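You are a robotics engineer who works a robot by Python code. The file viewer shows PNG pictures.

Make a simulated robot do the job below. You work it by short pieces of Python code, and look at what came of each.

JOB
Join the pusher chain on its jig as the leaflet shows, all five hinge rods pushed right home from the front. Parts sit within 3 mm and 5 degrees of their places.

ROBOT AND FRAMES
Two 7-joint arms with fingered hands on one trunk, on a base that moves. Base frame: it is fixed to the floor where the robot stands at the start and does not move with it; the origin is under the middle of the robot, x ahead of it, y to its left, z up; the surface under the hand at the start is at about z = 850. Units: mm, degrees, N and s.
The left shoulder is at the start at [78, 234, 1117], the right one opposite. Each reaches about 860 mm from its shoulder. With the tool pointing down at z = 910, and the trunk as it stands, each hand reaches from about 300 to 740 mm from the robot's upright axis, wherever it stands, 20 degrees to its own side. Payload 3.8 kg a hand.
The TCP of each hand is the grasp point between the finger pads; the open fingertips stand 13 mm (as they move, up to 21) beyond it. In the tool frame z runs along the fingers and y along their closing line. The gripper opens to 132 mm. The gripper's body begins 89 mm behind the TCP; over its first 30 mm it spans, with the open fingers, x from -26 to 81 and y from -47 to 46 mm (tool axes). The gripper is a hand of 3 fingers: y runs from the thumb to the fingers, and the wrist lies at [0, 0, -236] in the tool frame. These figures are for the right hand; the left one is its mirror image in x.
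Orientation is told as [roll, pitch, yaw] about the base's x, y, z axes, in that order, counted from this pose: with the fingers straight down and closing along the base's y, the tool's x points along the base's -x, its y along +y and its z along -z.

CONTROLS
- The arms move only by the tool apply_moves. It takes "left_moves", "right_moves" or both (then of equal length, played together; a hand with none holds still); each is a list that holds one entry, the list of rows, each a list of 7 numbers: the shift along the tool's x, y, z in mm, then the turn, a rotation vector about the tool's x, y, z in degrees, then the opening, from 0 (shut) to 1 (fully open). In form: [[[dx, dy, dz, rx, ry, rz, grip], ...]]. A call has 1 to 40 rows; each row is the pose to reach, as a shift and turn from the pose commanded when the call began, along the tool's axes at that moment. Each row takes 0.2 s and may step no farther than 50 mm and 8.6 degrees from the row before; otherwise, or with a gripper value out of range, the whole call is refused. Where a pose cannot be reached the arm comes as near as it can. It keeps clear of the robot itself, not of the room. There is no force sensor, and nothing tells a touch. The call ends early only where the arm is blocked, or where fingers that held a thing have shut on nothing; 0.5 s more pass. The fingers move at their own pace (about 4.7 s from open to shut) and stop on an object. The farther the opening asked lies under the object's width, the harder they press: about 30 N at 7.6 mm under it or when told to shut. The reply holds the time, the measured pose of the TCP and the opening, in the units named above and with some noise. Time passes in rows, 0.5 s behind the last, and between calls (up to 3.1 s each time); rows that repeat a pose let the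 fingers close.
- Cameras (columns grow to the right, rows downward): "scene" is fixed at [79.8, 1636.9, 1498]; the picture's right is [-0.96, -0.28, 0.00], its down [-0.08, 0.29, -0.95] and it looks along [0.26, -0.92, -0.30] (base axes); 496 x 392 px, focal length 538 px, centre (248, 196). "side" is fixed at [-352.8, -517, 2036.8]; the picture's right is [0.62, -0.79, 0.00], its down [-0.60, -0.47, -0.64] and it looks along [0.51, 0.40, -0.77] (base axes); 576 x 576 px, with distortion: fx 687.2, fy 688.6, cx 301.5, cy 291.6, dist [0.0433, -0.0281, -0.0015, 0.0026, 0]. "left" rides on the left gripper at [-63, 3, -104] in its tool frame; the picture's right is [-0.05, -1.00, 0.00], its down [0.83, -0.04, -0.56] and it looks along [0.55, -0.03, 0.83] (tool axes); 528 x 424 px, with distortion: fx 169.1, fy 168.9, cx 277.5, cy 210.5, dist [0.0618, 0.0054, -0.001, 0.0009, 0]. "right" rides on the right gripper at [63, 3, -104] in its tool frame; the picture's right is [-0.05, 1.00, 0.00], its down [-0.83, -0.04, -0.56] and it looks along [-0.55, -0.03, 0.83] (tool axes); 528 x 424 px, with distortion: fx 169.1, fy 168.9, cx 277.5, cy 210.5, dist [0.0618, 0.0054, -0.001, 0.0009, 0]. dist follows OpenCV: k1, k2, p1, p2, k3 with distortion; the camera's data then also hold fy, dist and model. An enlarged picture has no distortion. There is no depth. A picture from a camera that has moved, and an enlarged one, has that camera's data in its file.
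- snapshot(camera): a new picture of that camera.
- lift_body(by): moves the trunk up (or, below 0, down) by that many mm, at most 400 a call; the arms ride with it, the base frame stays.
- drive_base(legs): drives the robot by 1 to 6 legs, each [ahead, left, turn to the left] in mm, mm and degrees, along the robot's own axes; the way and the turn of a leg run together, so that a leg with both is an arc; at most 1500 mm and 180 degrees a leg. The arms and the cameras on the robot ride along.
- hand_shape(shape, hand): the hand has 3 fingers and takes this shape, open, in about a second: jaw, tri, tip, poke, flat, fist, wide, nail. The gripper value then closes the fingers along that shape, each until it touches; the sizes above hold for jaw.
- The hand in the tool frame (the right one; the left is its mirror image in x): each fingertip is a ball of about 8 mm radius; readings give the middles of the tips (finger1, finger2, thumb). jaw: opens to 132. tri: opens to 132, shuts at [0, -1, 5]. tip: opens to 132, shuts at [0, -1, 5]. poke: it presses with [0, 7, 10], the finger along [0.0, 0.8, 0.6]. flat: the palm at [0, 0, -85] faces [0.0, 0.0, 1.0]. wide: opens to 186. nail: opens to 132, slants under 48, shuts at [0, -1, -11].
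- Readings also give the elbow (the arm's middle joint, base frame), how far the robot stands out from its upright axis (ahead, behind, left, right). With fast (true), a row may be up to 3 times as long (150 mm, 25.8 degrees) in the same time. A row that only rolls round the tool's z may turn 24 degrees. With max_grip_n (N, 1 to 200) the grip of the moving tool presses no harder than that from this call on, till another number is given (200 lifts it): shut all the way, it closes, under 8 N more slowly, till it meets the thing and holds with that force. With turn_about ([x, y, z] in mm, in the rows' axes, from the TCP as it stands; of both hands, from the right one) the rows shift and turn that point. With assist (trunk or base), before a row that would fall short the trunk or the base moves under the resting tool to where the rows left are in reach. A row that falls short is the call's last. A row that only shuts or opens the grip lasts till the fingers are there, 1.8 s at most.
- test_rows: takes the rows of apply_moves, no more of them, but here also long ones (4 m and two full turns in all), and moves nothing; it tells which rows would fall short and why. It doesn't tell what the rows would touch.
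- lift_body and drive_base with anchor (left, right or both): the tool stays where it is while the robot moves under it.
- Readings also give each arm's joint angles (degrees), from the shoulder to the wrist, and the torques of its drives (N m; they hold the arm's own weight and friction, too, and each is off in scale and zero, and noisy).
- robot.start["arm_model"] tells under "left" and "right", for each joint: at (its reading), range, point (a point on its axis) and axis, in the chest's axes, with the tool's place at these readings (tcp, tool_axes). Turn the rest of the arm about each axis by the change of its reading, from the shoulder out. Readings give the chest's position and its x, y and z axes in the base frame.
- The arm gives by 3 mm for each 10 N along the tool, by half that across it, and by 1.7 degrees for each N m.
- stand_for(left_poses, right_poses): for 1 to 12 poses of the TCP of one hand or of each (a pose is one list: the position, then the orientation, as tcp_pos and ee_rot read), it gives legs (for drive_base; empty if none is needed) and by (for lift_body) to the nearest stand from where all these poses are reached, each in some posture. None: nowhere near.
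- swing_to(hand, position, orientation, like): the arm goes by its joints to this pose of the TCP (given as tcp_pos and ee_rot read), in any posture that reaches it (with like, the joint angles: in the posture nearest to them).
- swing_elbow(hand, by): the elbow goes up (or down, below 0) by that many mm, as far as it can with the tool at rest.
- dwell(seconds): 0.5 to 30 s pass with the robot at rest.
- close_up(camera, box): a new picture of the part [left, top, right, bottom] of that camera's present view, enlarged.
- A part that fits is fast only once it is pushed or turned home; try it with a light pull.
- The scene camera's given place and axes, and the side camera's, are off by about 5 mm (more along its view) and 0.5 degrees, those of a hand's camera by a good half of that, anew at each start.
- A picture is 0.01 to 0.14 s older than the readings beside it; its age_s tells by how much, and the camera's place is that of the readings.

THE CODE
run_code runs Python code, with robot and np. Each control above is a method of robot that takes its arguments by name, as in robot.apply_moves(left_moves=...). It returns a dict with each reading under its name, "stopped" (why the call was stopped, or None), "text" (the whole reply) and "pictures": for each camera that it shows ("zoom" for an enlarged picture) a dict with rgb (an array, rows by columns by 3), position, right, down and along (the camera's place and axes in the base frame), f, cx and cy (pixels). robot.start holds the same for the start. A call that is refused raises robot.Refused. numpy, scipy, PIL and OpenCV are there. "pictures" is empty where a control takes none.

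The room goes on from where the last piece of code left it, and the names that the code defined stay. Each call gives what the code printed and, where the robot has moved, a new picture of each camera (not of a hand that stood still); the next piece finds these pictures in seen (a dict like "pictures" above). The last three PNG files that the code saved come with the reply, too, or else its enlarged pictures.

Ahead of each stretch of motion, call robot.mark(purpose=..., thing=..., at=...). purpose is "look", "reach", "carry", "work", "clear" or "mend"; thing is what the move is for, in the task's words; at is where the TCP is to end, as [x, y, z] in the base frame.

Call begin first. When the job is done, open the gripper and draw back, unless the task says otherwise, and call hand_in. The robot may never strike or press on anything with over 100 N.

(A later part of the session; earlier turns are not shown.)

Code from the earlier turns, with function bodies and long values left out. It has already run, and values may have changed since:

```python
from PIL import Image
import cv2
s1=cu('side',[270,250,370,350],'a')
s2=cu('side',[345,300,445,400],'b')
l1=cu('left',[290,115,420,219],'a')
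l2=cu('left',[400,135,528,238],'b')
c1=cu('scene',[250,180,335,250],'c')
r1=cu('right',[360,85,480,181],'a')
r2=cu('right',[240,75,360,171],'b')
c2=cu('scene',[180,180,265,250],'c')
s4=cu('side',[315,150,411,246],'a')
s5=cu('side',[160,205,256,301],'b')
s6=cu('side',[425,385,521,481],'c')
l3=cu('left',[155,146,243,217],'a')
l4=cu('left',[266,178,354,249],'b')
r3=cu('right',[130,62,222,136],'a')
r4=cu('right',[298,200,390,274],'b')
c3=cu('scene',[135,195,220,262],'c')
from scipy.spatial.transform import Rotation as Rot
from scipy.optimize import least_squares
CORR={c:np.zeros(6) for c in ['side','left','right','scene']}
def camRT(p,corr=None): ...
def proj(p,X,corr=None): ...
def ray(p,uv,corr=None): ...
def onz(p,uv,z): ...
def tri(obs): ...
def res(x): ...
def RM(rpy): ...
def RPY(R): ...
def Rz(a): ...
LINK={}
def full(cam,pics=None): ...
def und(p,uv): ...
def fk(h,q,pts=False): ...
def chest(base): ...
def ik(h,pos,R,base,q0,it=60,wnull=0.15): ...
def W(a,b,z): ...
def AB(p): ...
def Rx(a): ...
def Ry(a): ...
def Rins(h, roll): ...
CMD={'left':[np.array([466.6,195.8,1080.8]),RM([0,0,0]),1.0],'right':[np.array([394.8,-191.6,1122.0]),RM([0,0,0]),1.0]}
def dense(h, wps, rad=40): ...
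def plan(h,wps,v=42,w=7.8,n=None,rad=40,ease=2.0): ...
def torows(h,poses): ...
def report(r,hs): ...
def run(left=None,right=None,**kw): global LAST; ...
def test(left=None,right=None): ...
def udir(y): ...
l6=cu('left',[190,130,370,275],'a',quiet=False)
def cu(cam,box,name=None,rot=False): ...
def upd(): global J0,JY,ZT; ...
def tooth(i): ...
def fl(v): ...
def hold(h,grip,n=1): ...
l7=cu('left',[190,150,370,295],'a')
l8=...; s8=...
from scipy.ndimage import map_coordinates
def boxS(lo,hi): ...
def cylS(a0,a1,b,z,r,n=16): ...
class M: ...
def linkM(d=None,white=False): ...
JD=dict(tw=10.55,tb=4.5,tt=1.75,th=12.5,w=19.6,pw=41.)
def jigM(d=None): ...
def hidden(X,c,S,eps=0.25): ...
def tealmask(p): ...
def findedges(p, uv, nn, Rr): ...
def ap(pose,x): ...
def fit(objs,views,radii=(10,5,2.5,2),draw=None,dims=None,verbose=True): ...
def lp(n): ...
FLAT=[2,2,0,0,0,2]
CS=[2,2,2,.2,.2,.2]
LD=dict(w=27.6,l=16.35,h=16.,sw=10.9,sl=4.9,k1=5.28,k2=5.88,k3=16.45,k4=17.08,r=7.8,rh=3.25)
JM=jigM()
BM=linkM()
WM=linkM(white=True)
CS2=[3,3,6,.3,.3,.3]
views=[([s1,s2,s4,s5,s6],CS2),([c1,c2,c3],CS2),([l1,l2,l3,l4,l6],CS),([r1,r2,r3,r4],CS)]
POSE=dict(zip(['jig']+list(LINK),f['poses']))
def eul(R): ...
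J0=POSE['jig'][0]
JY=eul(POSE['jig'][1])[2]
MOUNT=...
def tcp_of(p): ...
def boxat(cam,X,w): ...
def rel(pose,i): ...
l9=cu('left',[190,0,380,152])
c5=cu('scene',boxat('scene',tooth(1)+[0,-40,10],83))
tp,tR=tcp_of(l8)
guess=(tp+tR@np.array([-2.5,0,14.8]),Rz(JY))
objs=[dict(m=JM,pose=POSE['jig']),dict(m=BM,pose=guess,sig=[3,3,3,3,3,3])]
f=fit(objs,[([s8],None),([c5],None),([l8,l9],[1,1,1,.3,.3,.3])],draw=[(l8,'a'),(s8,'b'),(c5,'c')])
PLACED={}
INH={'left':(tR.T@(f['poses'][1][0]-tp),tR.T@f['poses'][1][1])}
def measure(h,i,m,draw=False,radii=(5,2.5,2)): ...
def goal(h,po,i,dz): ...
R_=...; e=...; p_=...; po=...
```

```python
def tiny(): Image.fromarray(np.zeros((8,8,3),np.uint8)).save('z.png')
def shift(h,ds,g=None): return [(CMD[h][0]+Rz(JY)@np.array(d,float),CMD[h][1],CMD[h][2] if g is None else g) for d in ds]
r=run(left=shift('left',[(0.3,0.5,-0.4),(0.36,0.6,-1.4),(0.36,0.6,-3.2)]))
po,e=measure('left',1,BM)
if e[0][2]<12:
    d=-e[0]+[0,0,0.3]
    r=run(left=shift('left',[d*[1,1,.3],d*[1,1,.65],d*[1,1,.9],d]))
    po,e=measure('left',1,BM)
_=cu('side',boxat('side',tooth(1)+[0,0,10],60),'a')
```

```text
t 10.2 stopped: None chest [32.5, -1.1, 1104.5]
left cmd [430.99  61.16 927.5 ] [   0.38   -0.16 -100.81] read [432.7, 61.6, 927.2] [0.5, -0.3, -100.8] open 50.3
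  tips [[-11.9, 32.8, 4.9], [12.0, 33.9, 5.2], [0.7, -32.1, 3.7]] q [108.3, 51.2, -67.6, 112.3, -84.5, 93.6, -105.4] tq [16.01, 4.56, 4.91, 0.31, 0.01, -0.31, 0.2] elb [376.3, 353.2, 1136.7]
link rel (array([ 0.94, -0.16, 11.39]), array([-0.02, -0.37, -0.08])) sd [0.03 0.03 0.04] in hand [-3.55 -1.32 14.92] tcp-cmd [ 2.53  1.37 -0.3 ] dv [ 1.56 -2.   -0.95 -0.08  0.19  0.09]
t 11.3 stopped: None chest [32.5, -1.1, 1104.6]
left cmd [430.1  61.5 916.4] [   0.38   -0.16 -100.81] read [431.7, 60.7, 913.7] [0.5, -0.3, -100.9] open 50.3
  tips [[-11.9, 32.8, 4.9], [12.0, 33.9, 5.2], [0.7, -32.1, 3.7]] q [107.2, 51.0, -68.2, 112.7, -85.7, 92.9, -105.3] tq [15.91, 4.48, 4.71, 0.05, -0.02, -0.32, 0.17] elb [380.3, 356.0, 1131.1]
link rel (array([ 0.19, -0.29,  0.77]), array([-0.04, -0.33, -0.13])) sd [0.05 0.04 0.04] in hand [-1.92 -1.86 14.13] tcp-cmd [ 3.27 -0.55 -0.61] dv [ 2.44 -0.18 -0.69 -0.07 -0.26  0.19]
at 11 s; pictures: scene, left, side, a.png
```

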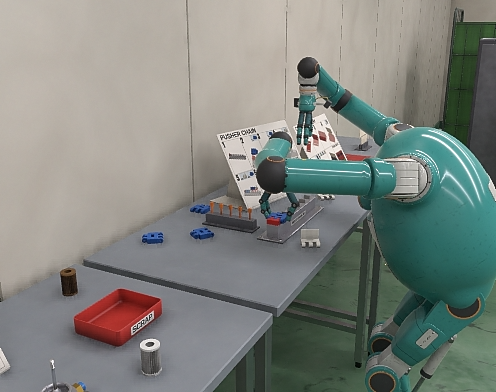

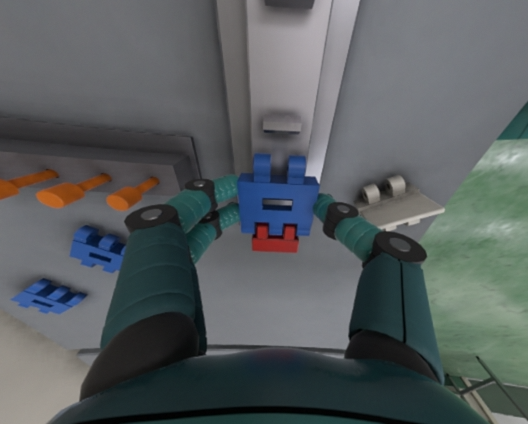

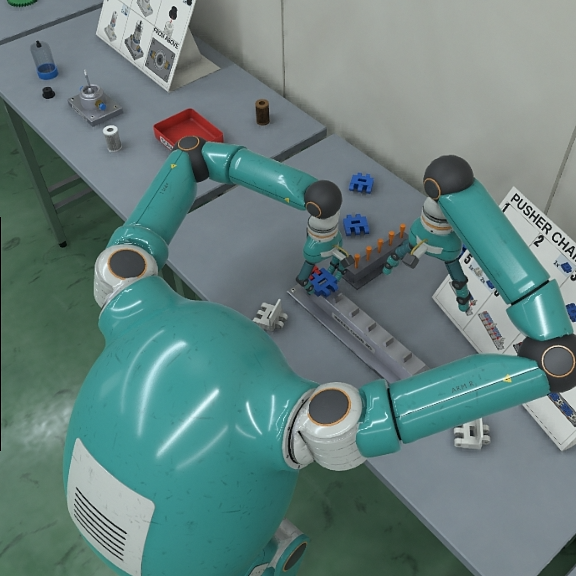

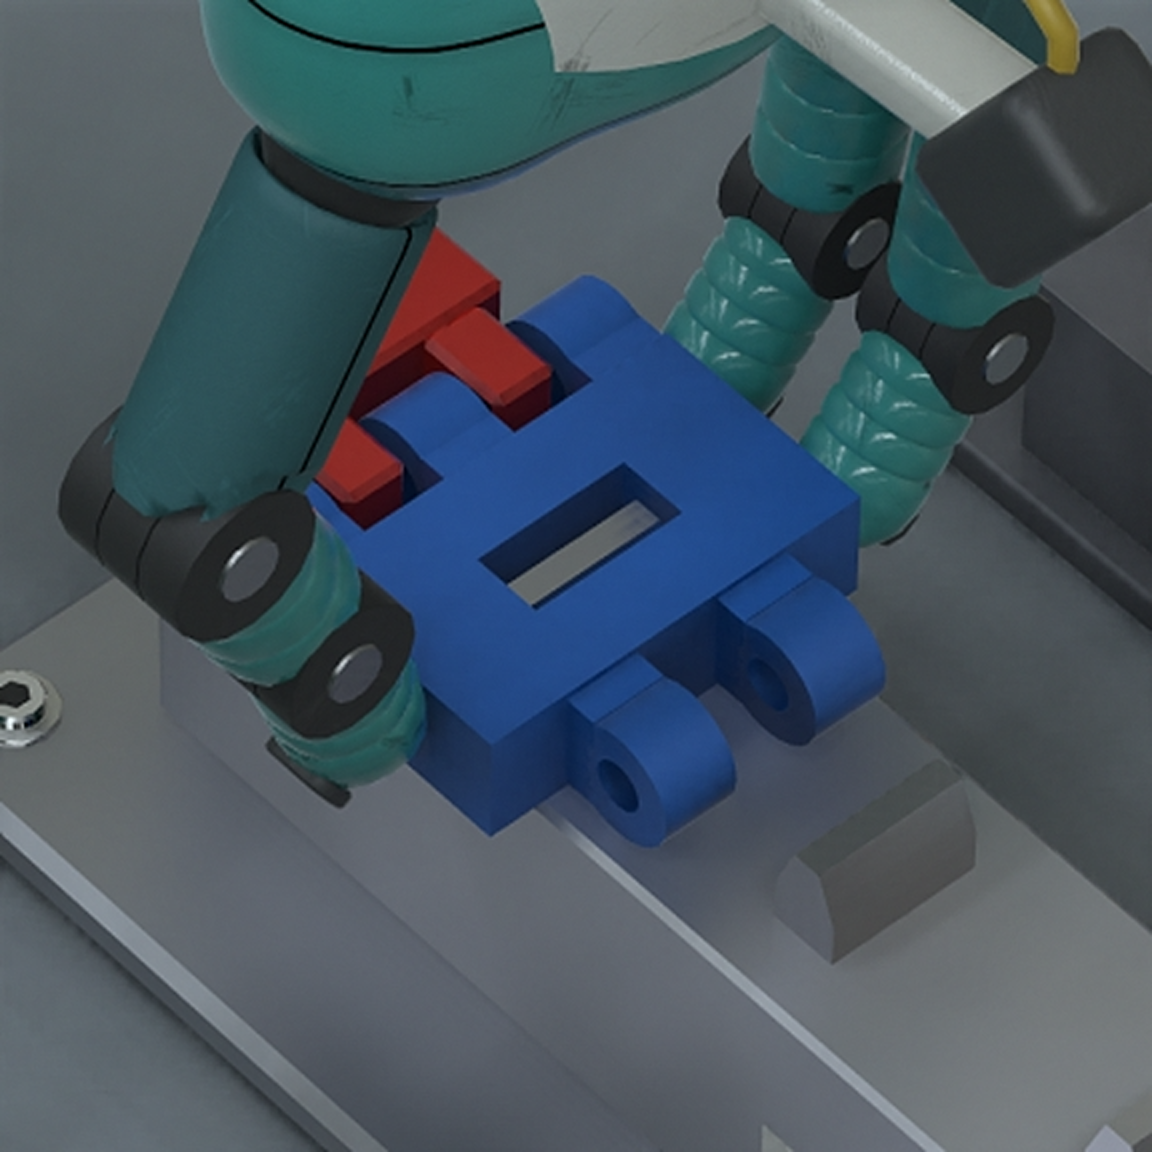

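```python
def release(h,dz): return shift(h,[(0,0,-dz)])+shift(h,[(0,0,-dz)],g=68/132)
def gpose(n,z=15.0,flip=False):
    t,R=POSE[n]; y=eul(R)[2]-90; g=t-2.5*udir(y); g[2]=ZT+z; return g,RM([0,0,y+(180 if flip else 0)])
def chain(h,first,wps,**kw):
    sv=CMD[h]; CMD[h]=list(first[-1])
    try: return first+plan(h,wps,**kw)
    finally: CMD[h]=sv
r=run(left=release('left',1.4))
g,Rg=gpose('B2',16.5)
robot.mark(purpose='reach',thing='second blue link',at=fl(g))
p0=CMD['left'][0]
pl=plan('left',[(p0+[0,0,60],RM([0,0,JY-90]),74/132),(g+[0,0,95],Rg,None),(g,None,None)],rad=35)
t=test(left=pl)
if 'every row' in t['text']:
    r=run(left=pl)
    def usecmd(p):
        h=p['cam']; pos,R=p['cmd'][h]; m,Rm=MOUNT[h]; p['rawpos']=p['position']; p['position']=pos+R@m
        return p
    def checkgrasp(h,n,draw=True):
        a=usecmd(cu(h,[170,120,390,297])); m=WM if n[0]=='W' else BM
        f=fit([dict(m=m,pose=POSE[n])],[([a],[2,2,2,.2,.2,.2])],radii=(14,7,3,2),draw=[(a,'a')] if draw else None,verbose=True)
        Rc,tc=camRT(a,f['corr'][0]); R1,t1=camRT(a); tp,tR=tcp_of(a); tp2=tc+Rc@R1.T@(tp-t1); tR2=Rc@R1.T@tR
        INH[h]=(tR2.T@(POSE[n][0]-tp2),tR2.T@POSE[n][1]); print('link in hand',INH[h][0],'tcp-cmd',tp2-CMD[h][0],'rpy',RPY(tR2))
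        return INH[h][0]
    ih=checkgrasp('left','B2')
    def checkplaced(i,m,draw=True):
        s=cu('side',boxat('side',tooth(i)+[0,0,10],96)); c=cu('scene',boxat('scene',tooth(i)+[0,-20,10],83))
        objs=[dict(m=JM,pose=POSE['jig']),dict(m=m,pose=(tooth(i),Rz(JY)),sig=[1,1,1,1,1,1])]+[dict(m=v[0],pose=v[1]) for k,v in PLACED.items() if k!=i]
        f=fit(objs,[([s],None),([c],None)],radii=(4,2,2),draw=[(s,'b')] if draw else None)
        PLACED[i]=(m,f['poses'][1]); print('placed',i,rel(f['poses'][1],i),f['sd'][1])
    checkplaced(1,BM)
```

```text
t 12.6 stopped: None chest [32.5, -1.1, 1104.6]
left cmd [430.1  61.5 915. ] [   0.38   -0.16 -100.81] read [431.0, 60.9, 915.0] [0.5, -0.3, -100.9] open 66.6
  tips [[-11.7, 42.3, 5.0], [11.8, 41.1, 5.7], [0.2, -42.3, 4.1]] q [107.1, 51.0, -68.2, 112.7, -85.9, 92.8, -105.3] tq [16.2, 5.72, 4.85, 0.6, 0.16, -0.25, 0.23] elb [380.3, 356.0, 1131.1]
25 rows: every row is in reach
left fingertips at the last pose, as now bent (base frame): [[644.0, 173.0, 862.0], [627.0, 155.0, 862.0], [696.0, 106.0, 863.0]]
t 18.0 stopped: None chest [31.6, 0.6, 1106.4]
left cmd [664.69 134.93 867.45] [ 0.    0.   45.95] read [664.4, 134.8, 867.5] [0.1, 0.3, 46.0] open 73.0
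  tips [[-12.7, 44.8, 5.2], [12.1, 45.0, 5.5], [-0.5, -45.9, 3.8]] q [108.6, 35.2, -75.9, 44.8, -88.1, 88.2, -11.0] tq [20.5, 6.83, 2.35, 1.01, -0.06, -0.32, 0.26] elb [399.7, 272.7, 1112.2]
fit: [('le', 0, 253, 265, 0.17)]
link in hand [-5.37  0.71 16.89] tcp-cmd [-1.43 -2.5   0.42] rpy [-0.04  0.27 46.06]
fit: [('si', 0, 121, 134, 0.21), ('si', 1, 248, 249, 0.11), ('sc', 0, 209, 225, 0.14), ('sc', 1, 176, 183, 0.1)]
placed 1 (array([ 0.24, -0.19,  0.  ]), array([ 0.04,  0.07, -0.08])) [0.04 0.04 0.04 0.1  0.09 0.07]
at 18 s; pictures: scene, left, side, a.png, b.png
```

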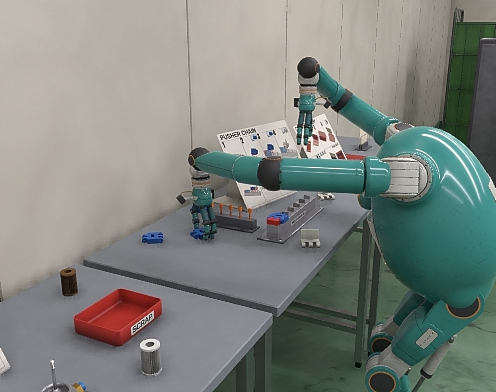

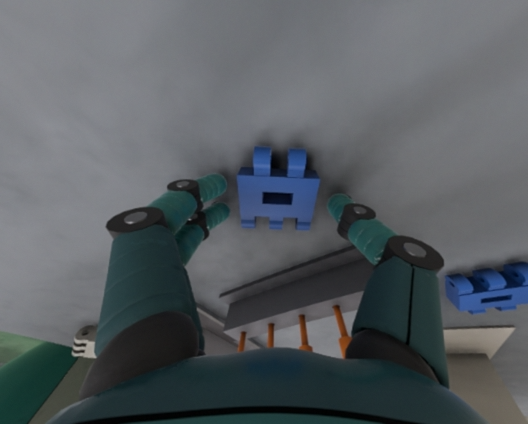

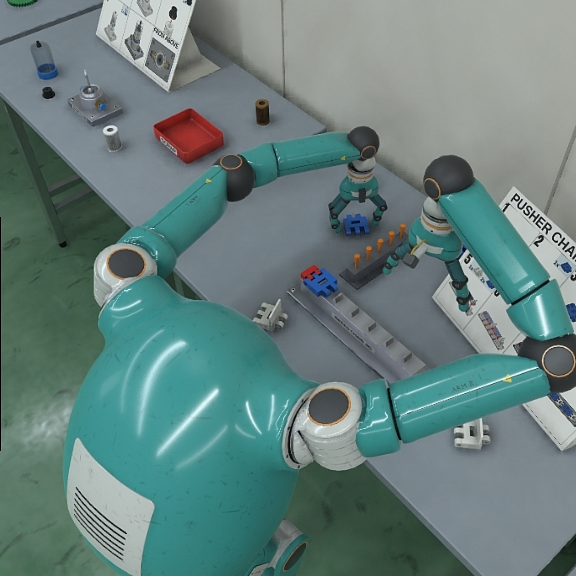

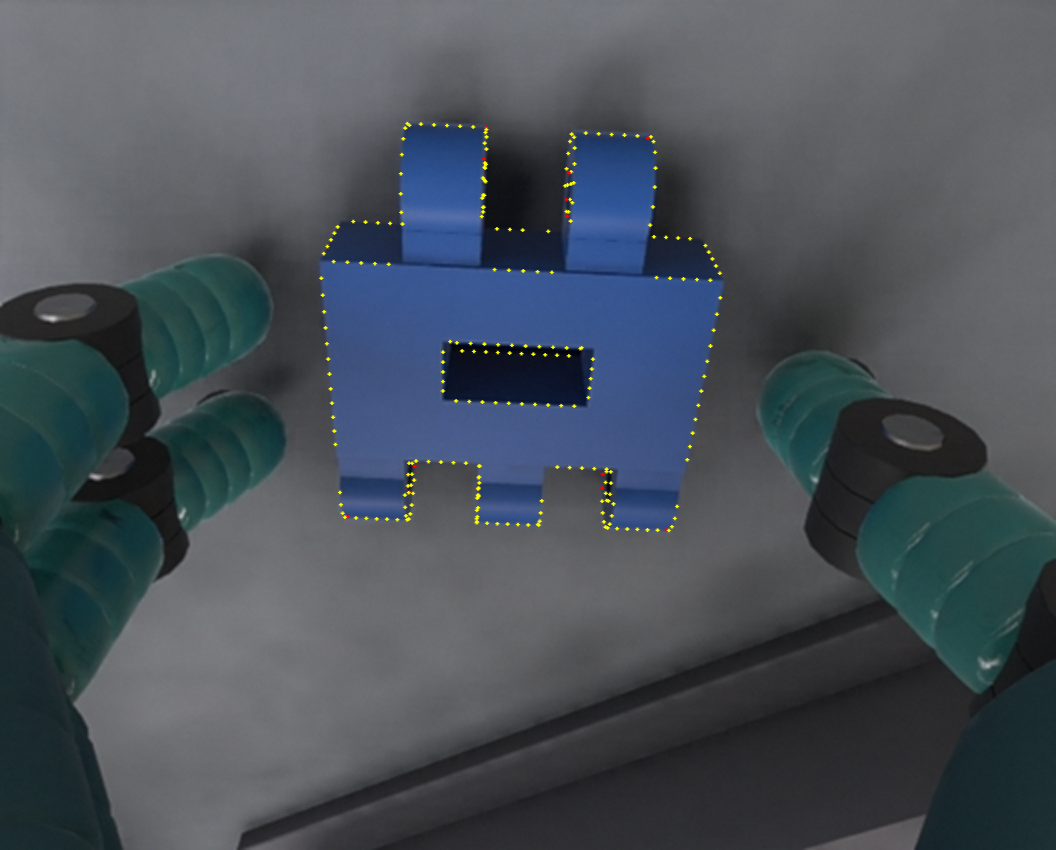

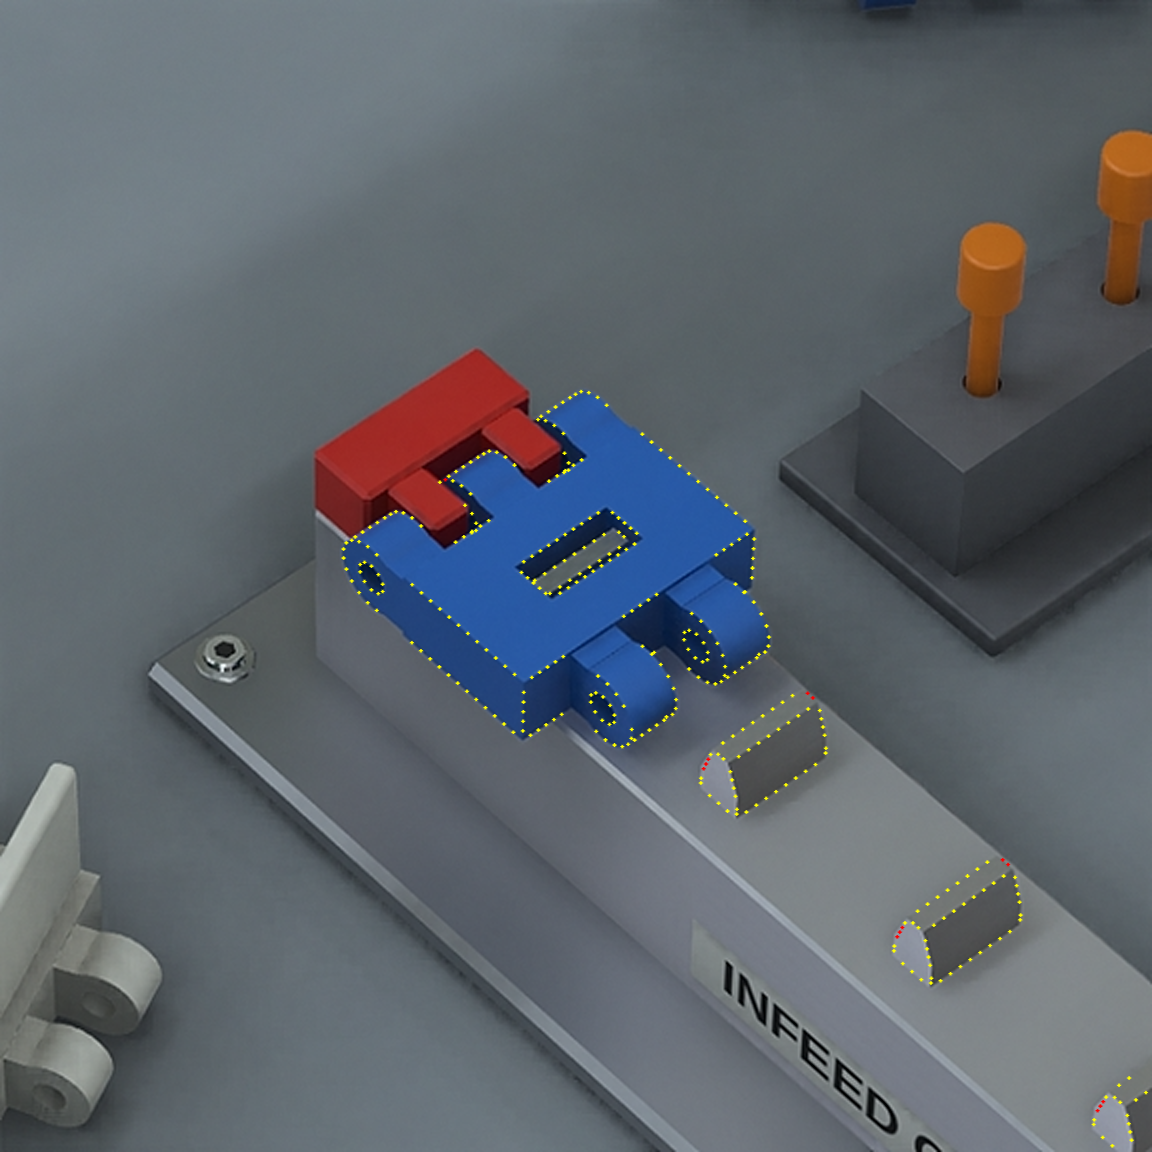

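```python
def measure(h,i,m,draw=False,radii=(5,2.5,2)):
    a=usecmd(cu(h,[170,120,390,297])); b=usecmd(cu(h,[190,0,380,152])); s=cu('side',boxat('side',tooth(i)+[0,0,10],96)); c=cu('scene',boxat('scene',tooth(i)+[0,-20,10],83))
    tp,tR=tcp_of(a)
    objs=[dict(m=JM,pose=POSE['jig']),dict(m=m,pose=(tp+tR@INH[h][0],tR@INH[h][1]),sig=[3,3,3,3,3,3])]+[dict(m=v[0],pose=v[1],sig=[.3,.3,.3,.3,.3,.3] if abs(k-i)==1 else None) for k,v in PLACED.items() if k!=i]
    f=fit(objs,[([s],None),([c],None),([a,b],[2,2,2,.3,.3,.3])],radii=radii,draw=[(a,'a'),(s,'b'),(c,'c')][:int(draw)] if draw else None,verbose=bool(draw))
    po=f['poses'][1]; INH[h]=(tR.T@(po[0]-tp),tR.T@po[1]); e=rel(po,i)
    print('link rel',e,'sd',f['sd'][1][:3],'in hand',INH[h][0],'dv',f['dv'][2])
    if len(objs)>2: print('   neighbour',rel(f['poses'][-1],i-1))
    return po,e
def grasp(h,ih,want=(-2.2,-0.6,15.0)):
    p=CMD[h][0]+CMD[h][1]@(ih-np.array(want)); R=CMD[h][1]
    r=run(**{h:[(p,R,46/132)]*3},max_grip_n=20); INH[h]=(np.array(want),INH[h][1]); return r
r=grasp('left',ih)
if 48<r['left_opening']<58:
    Rt=RM([0,0,JY-90]); tg=tooth(2)+[0,0,20]-Rt@INH['left'][0]+Rz(JY)@np.array([-1.3,0,0.5])
    robot.mark(purpose='carry',thing='second blue link',at=fl(tg-[0,0,20]))
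    p0=CMD['left'][0]
    pl=plan('left',[(p0+[0,0,110],None,None),(tg+[0,0,40],Rt,None),(tg,None,None)],v=38,rad=35)
    r=run(left=pl)
    po,e=measure('left',2,BM,draw=1,radii=(10,5,2.5,2))
```

```text
t 19.0 stopped: None chest [31.6, 0.7, 1106.4]
left cmd [665.95 138.12 865.55] [ 0.    0.   45.95] read [667.4, 137.6, 864.5] [0.0, 0.3, 46.1] open 50.3
  tips [[-11.8, 33.4, 4.6], [11.6, 33.8, 5.4], [-0.2, -32.9, 3.8]] q [108.5, 34.9, -76.0, 43.6, -88.1, 88.0, -12.0] tq [20.72, 6.35, 2.87, 1.05, 0.04, -0.22, 0.25] elb [397.2, 273.1, 1111.8]
t 24.4 stopped: None chest [31.0, 0.4, 1105.7]
left cmd [421.25  12.21 936.39] [   0.      0.   -100.94] read [422.7, 12.3, 934.0] [-0.1, 0.0, -100.9] open 50.2
  tips [[-11.8, 33.4, 4.6], [11.6, 33.8, 5.4], [-0.2, -32.9, 3.8]] q [111.2, 42.6, -67.9, 107.6, -83.9, 95.2, -101.1] tq [16.23, 4.37, 4.35, 0.42, 0.01, -0.29, 0.25] elb [391.2, 307.1, 1143.0]
fit: [('si', 0, 94, 105, 0.25), ('si', 1, 200, 206, 0.17), ('si', 2, 92, 95, 0.14), ('sc', 0, 107, 115, 0.13), ('sc', 1, 204, 210, 0.11), ('sc', 2, 169, 179, 0.09), ('le', 0, 41, 45, 0.16), ('le', 1, 208, 237, 0.17), ('le', 2, 111, 119, 0.27), ('le', 0, 77, 79, 0.13), ('le', 1, 23, 28, 0.37)]
link rel (array([-0.03, -0.09, 19.44]), array([-0.13,  0.54, -0.15])) sd [0.03 0.03 0.03] in hand [-2.64  0.71 16.23] dv [-0.35 -1.85  0.38 -0.05  0.16  0.11]
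   neighbour (array([ 0.21, -0.21,  0.01]), array([-0.01,  0.06, -0.14]))
at 24 s; pictures: scene, left, side, a.png
```

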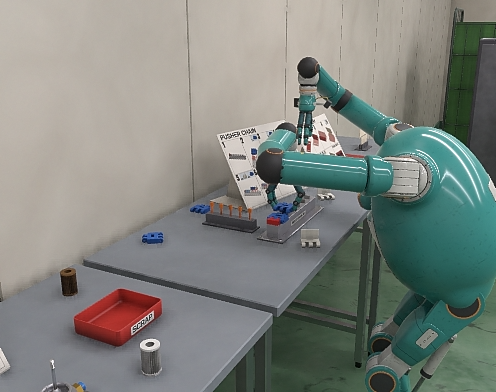

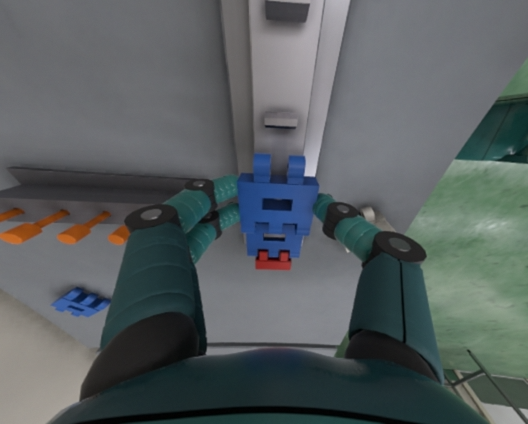

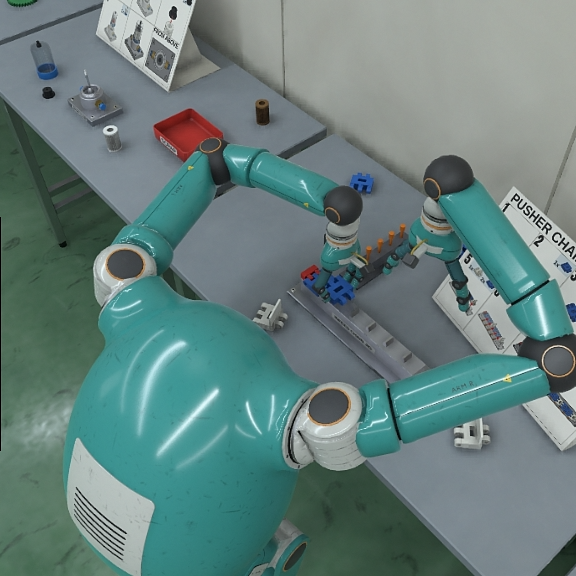

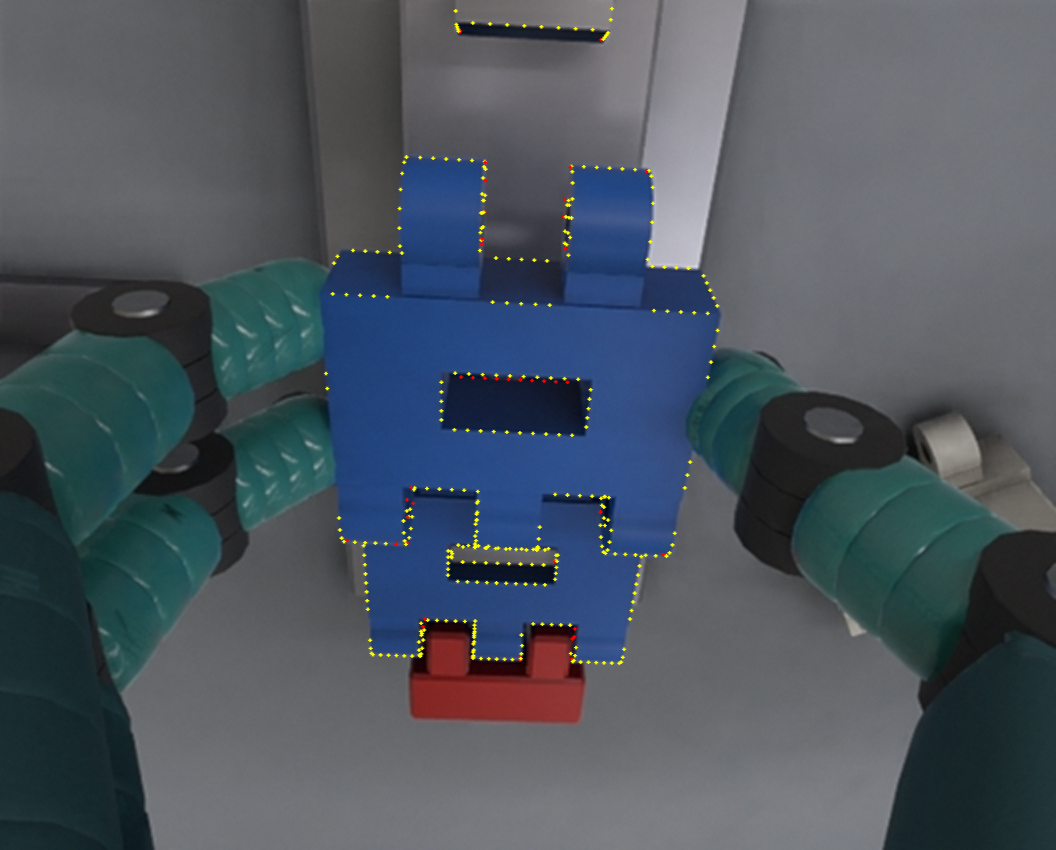

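```python
def seat(h,i,m,e,ta=0.1,tb=-0.15):
    d=np.array([ta,tb,12.0])-e[0]
    r=run(**{h:shift(h,[d*[1,1,.3],d*[1,1,.6],d])})
    po,e=measure(h,i,m)
    if e[0][2]<12.9 and abs(e[1][0])<1.2 and abs(e[1][1])<1.5:
        d=np.array([ta,tb,-0.3])-e[0]; d[:2]*=0.7
        r=run(**{h:shift(h,[d*[1,1,.3],d*[1,1,.65],d*[1,1,.9],d])})
        po,e=measure(h,i,m)
    _=cu('side',boxat('side',tooth(i)+[0,0,10],70)); Image.fromarray(_['rgb']).save('a.png')
    return po,e
po,e=seat('left',2,BM,e)
```

```text
t 25.3 stopped: None chest [31.1, 0.4, 1105.7]
left cmd [421.36  12.13 928.95] [   0.      0.   -100.94] read [423.1, 11.3, 928.6] [-0.1, 0.0, -100.9] open 50.2
  tips [[-11.8, 33.4, 4.6], [11.6, 33.8, 5.4], [-0.2, -32.9, 3.8]] q [110.6, 42.4, -68.3, 107.8, -84.7, 94.7, -101.0] tq [16.39, 4.13, 4.72, 0.73, 0.02, -0.24, 0.18] elb [393.3, 306.4, 1137.1]
link rel (array([ 0.23, -0.05, 12.76]), array([-0.03,  0.56, -0.09])) sd [0.03 0.03 0.04] in hand [-2.49  1.07 15.45] dv [-0.77 -1.4  -0.25 -0.08  0.19  0.05]
   neighbour (array([ 0.2 , -0.23,  0.05]), array([-0.18,  0.03, -0.23]))
t 26.3 stopped: None chest [31.1, 0.4, 1105.7]
left cmd [421.26  12.08 915.89] [   0.      0.   -100.94] read [422.7, 11.7, 915.7] [-0.1, 0.1, -100.9] open 50.2
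  tips [[-11.8, 33.4, 4.6], [11.6, 33.8, 5.4], [-0.2, -32.9, 3.8]] q [109.5, 42.2, -69.1, 108.0, -86.1, 93.8, -100.9] tq [16.84, 4.66, 4.51, 0.85, 0.02, -0.29, 0.24] elb [393.4, 307.4, 1131.0]
link rel (array([ 0.2 , -0.02,  0.32]), array([ 0.05,  0.55, -0.01])) sd [0.04 0.04 0.04] in hand [-2.48  1.25 14.88] dv [-0.61 -1.   -0.74 -0.05  0.03 -0.05]
   neighbour (array([ 0.24, -0.22,  0.01]), array([ 0.08, -0.  , -0.09]))
at 26 s; pictures: scene, left, side, a.png
```

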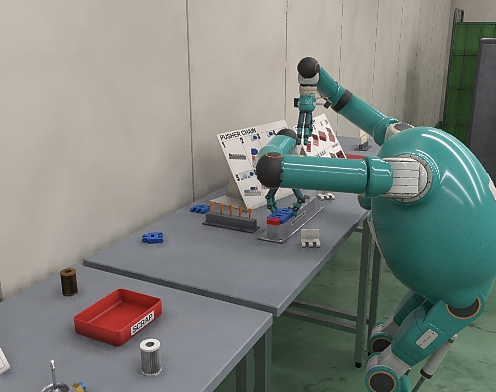

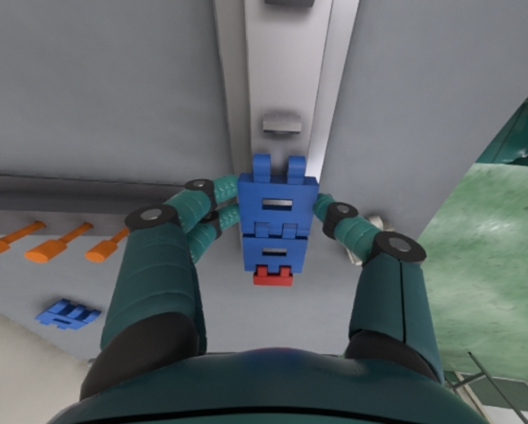

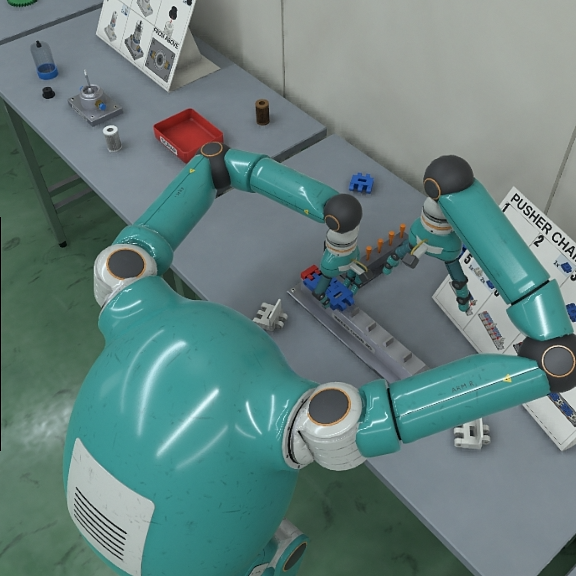

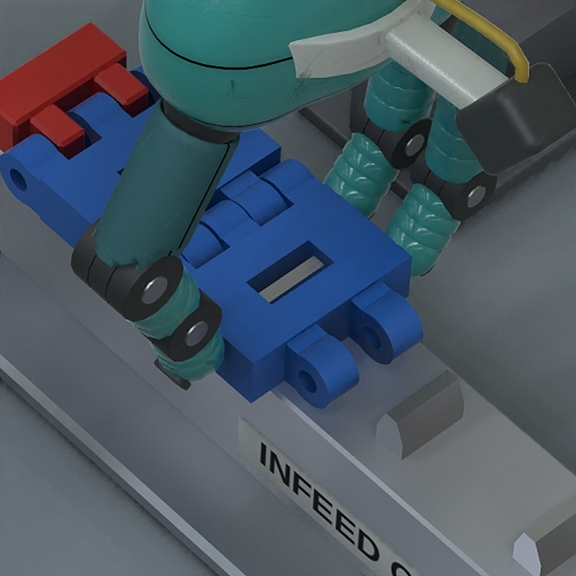

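```python
r=run(left=release('left',0.6))
g,Rg=gpose('W1',16.2); g=g-1.0*udir(-73.6)
robot.mark(purpose='reach',thing='first white pusher link',at=fl(g))
p0=CMD['left'][0]
pl=plan('left',[(p0+[0,0,50],None,76/132),(g+[0,0,95],Rg,None),(g,None,None)],rad=30,v=32)
t=test(left=pl)
if 'every row' in t['text']:
    r=run(left=pl)
    ih=checkgrasp('left','W1')
    checkplaced(2,BM,draw=False)
```

```text
t 27.6 stopped: None chest [31.0, 0.4, 1105.7]
left cmd [421.26  12.08 915.29] [   0.      0.   -100.94] read [422.7, 11.6, 915.7] [-0.2, 0.1, -101.0] open 66.8
  tips [[-12.5, 40.8, 5.0], [11.9, 41.7, 4.7], [0.1, -43.1, 4.4]] q [109.4, 42.2, -69.1, 108.1, -86.1, 93.8, -100.9] tq [16.55, 4.71, 4.69, 0.49, 0.1, -0.26, 0.19] elb [393.4, 307.4, 1131.0]
11 rows: every row is in reach
left fingertips at the last pose, as now bent (base frame): [[363.0, 117.0, 862.0], [357.0, 140.0, 862.0], [279.0, 104.0, 863.0]]
t 30.3 stopped: None chest [32.5, -0.4, 1106.3]
left cmd [318.89 116.76 867.15] [  0.     0.   -73.64] read [321.2, 117.9, 867.0] [-0.3, 0.0, -73.7] open 75.2
  tips [[-12.1, 45.9, 5.4], [11.6, 45.6, 5.1], [0.0, -46.0, 4.5]] q [99.3, 61.2, -71.0, 139.5, -91.2, 87.7, -63.3] tq [12.55, 5.09, 3.65, 0.96, -0.05, -0.26, 0.18] elb [345.3, 415.0, 1111.8]
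fit: [('le', 0, 175, 197, 0.16)]
link in hand [-3.92 -0.64 16.04] tcp-cmd [ 0.58  0.62 -0.17] rpy [ -0.32  -0.05 -73.74]
fit: [('si', 0, 126, 139, 0.21), ('si', 1, 226, 229, 0.11), ('si', 2, 171, 172, 0.12), ('sc', 0, 32, 36, 0.11), ('sc', 1, 149, 170, 0.18), ('sc', 2, 163, 178, 0.11)]
placed 2 (array([ 0.07, -0.04,  0.01]), array([ 0.09,  0.06, -0.  ])) [0.04 0.04 0.04 0.11 0.1  0.08]
at 30 s; pictures: scene, left, side, a.png
```

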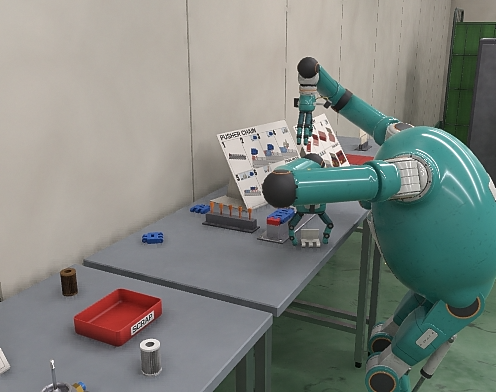

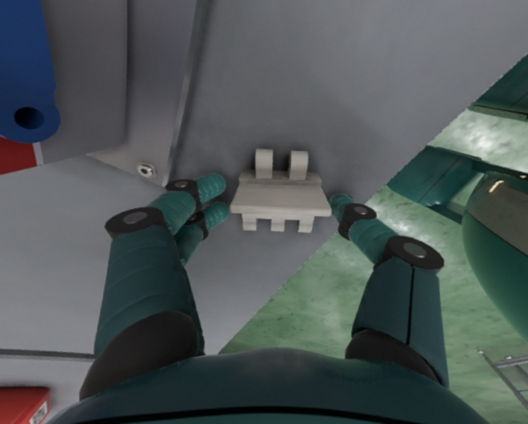

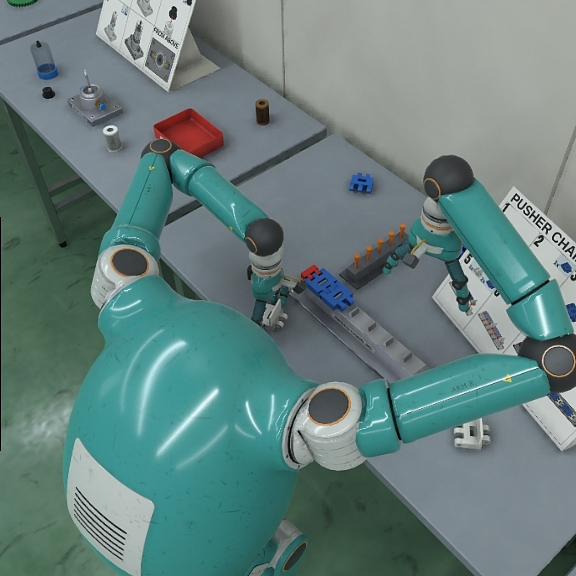

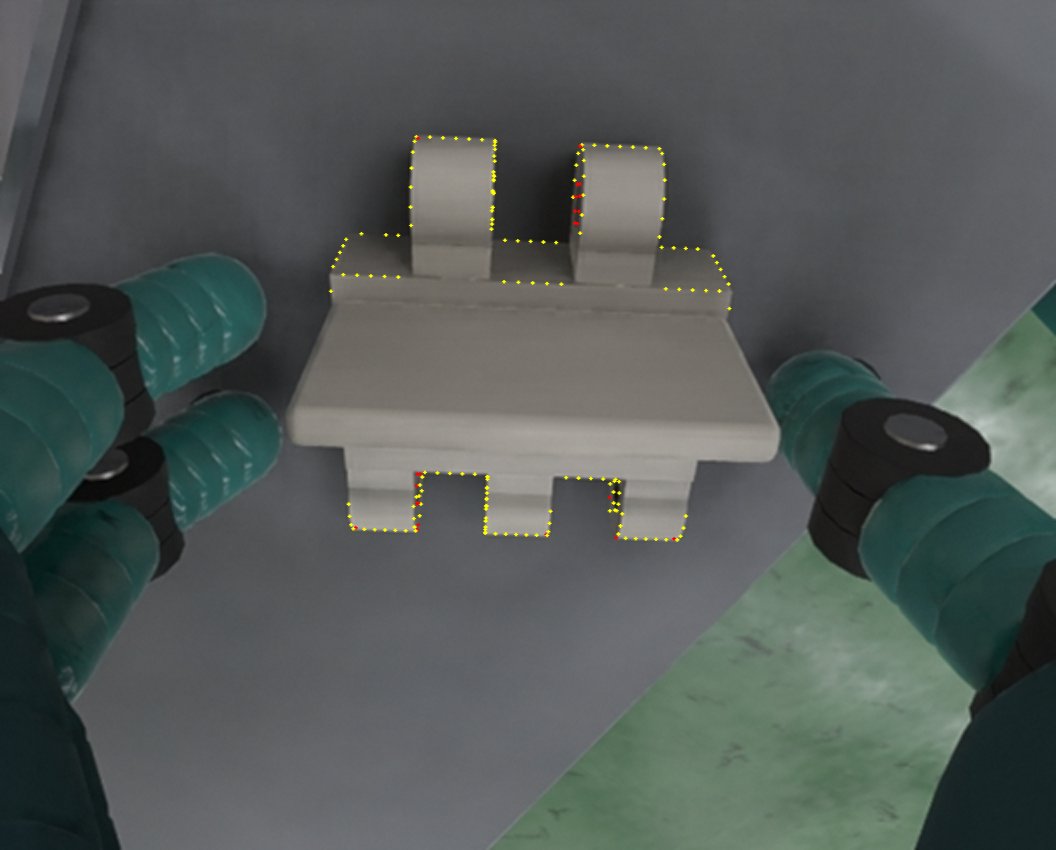

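```python
r=grasp('left',ih,want=(-3.4,-0.6,15.0))
if 48<r['left_opening']<58:
    Rt=RM([0,0,JY-90]); tg=tooth(3)+[0,0,20]-Rt@INH['left'][0]+Rz(JY)@np.array([-1.3,0,0.5])
    robot.mark(purpose='carry',thing='first white pusher link',at=fl(tg-[0,0,20]))
    p0=CMD['left'][0]
    pl=plan('left',[(p0+[0,0,90],None,None),(tg+[0,0,18],Rt,None),(tg,None,None)],v=32,rad=30)
    t=test(left=pl)
    if 'every row' in t['text']:
        r=run(left=pl)
        po,e=measure('left',3,WM,draw=1,radii=(10,5,2.5,2))
```

```text
t 31.4 stopped: None chest [32.5, -0.4, 1106.2]
left cmd [319.01 116.25 866.11] [  0.     0.   -73.64] read [320.1, 116.4, 864.5] [-0.2, -0.1, -73.6] open 50.7
  tips [[-11.7, 32.8, 5.2], [11.9, 32.8, 5.1], [0.0, -33.1, 3.7]] q [99.1, 61.0, -71.2, 139.3, -91.5, 87.6, -63.2] tq [13.2, 4.84, 3.15, 1.34, 0.11, -0.23, 0.21] elb [345.2, 416.0, 1113.3]
11 rows: every row is in reach
left fingertips at the last pose, as now bent (base frame): [[443.0, -54.0, 931.0], [448.0, -30.0, 931.0], [381.0, -30.0, 932.0]]
t 34.0 stopped: None chest [32.6, -0.3, 1106.0]
left cmd [411.99 -35.7  936.39] [   0.      0.   -100.94] read [413.7, -37.5, 937.4] [-0.1, 0.1, -100.8] open 50.0
  tips [[-12.1, 33.7, 5.3], [11.9, 32.8, 5.1], [0.0, -33.1, 3.7]] q [113.6, 34.4, -68.6, 102.3, -84.6, 95.2, -97.7] tq [16.81, 5.27, 5.02, 0.58, -0.05, -0.31, 0.24] elb [400.9, 262.4, 1143.3]
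fit: [('si', 0, 103, 113, 0.21), ('si', 1, 157, 167, 0.24), ('si', 2, 156, 156, 0.13), ('si', 3, 94, 95, 0.18), ('sc', 0, 83, 89, 0.21), ('sc', 1, 156, 166, 0.12), ('sc', 2, 167, 177, 0.1), ('sc', 3, 166, 175, 0.12), ('le', 0, 51, 54, 0.23), ('le', 1, 159, 193, 0.31), ('le', 2, 151, 165, 0.26), ('le', 3, 104, 115, 0.37), ('le', 0, 76, 79, 0.12), ('le', 1, 18, 31, 0.61)]
link rel (array([ 0.89, -1.3 , 21.3 ]), array([ 0.97, -0.12,  0.3 ])) sd [0.04 0.04 0.05] in hand [-4.6   1.49 14.15] dv [-1.16 -1.72 -1.54 -0.23  0.16  0.13]
   neighbour (array([0.08, 0.02, 0.01]), array([0.15, 0.03, 0.02]))
at 34 s; pictures: scene, left, side, a.png
```

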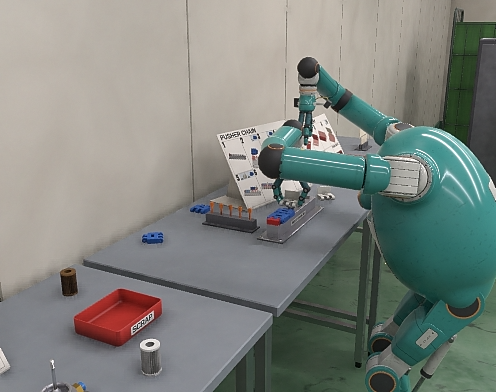

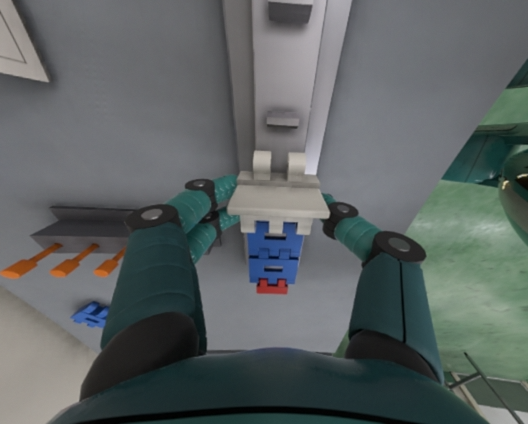

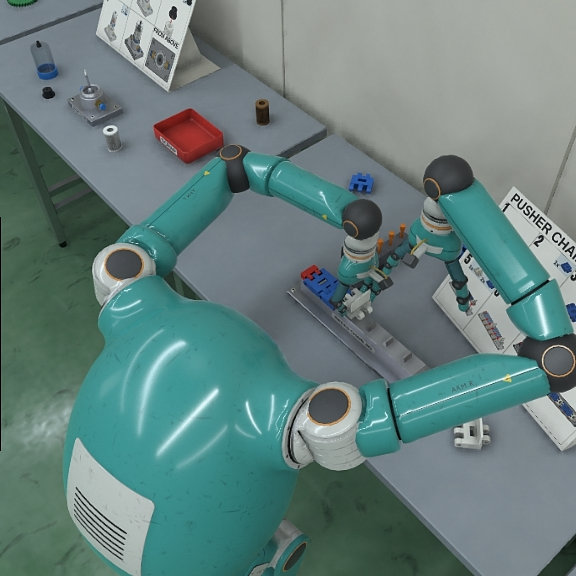

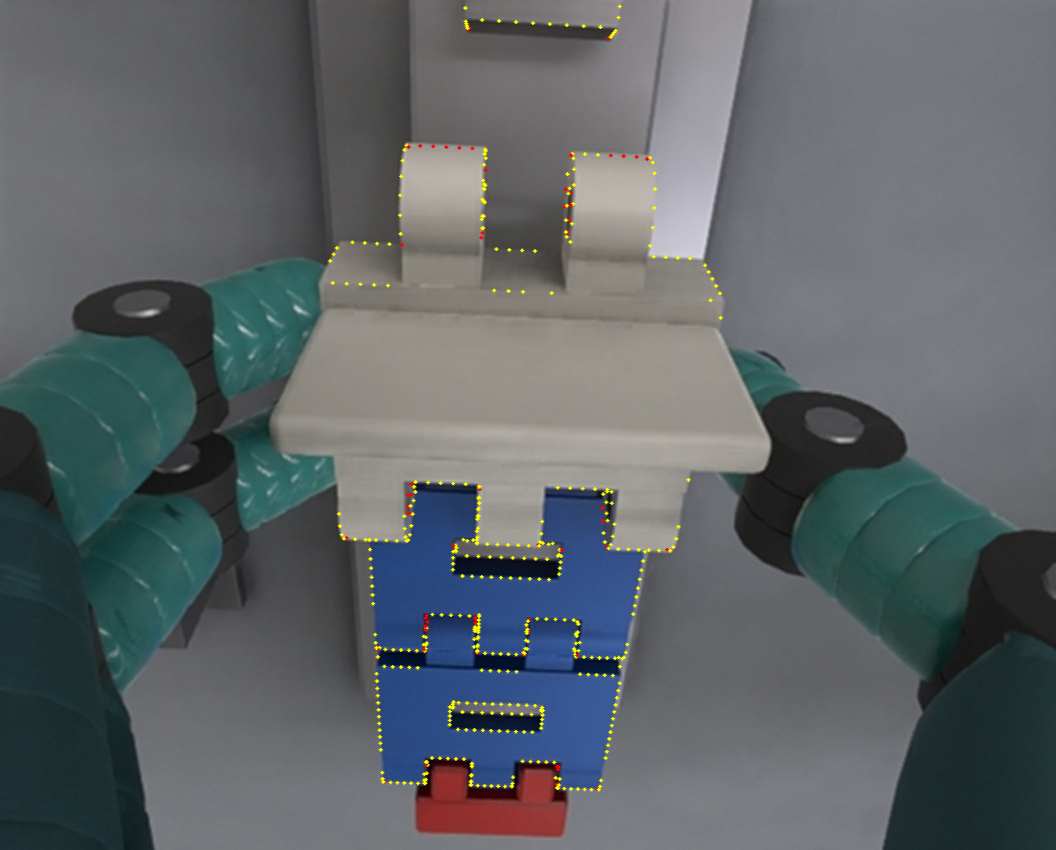

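```python
def approach(h,i,m,po,e,rotgain=0.6):
    if abs(e[0][0]-0.1)>0.35 or abs(e[0][1]+0.1)>0.6 or np.abs(e[1]).max()>0.9:
        dR=Rot.from_rotvec(rotgain*Rot.from_matrix(Rz(JY)@po[1].T).as_rotvec()).as_matrix()
        p_=tooth(i)+Rz(JY)@np.array([0.1,-0.15,16.8])+dR@(CMD[h][0]-po[0])
        r=run(**{h:plan(h,[(p_,dR@CMD[h][1],None)],n=2)})
        po,e=measure(h,i,m)
    return po,e
po,e=approach('left',3,WM,po,e)
if abs(e[0][0]-0.1)<0.6 and abs(e[0][1])<0.9: po,e=seat('left',3,WM,e)
```

```text
t 34.7 stopped: None chest [32.7, -0.4, 1106.0]
left cmd [411.5  -34.28 931.85] [  -0.07   -0.58 -101.12] read [413.6, -35.3, 932.0] [-0.2, -0.6, -101.1] open 50.0
  tips [[-12.1, 33.7, 5.3], [11.9, 32.8, 5.1], [0.0, -33.1, 3.7]] q [112.7, 35.0, -68.5, 103.1, -84.9, 94.5, -98.2] tq [17.16, 4.95, 4.81, 0.86, 0.01, -0.36, 0.23] elb [397.2, 266.4, 1138.2]
link rel (array([-0.6 ,  0.67, 16.9 ]), array([ 0.27,  0.13, -0.15])) sd [0.03 0.04 0.05] in hand [-3.81  0.97 14.06] dv [-0.69 -0.68 -1.15 -0.09  0.17  0.06]
   neighbour (array([0.08, 0.05, 0.02]), array([0.12, 0.04, 0.02]))
at 35 s; pictures: scene, left, side, 112_zoom.png, 113_zoom.png, 114_zoom.png
```

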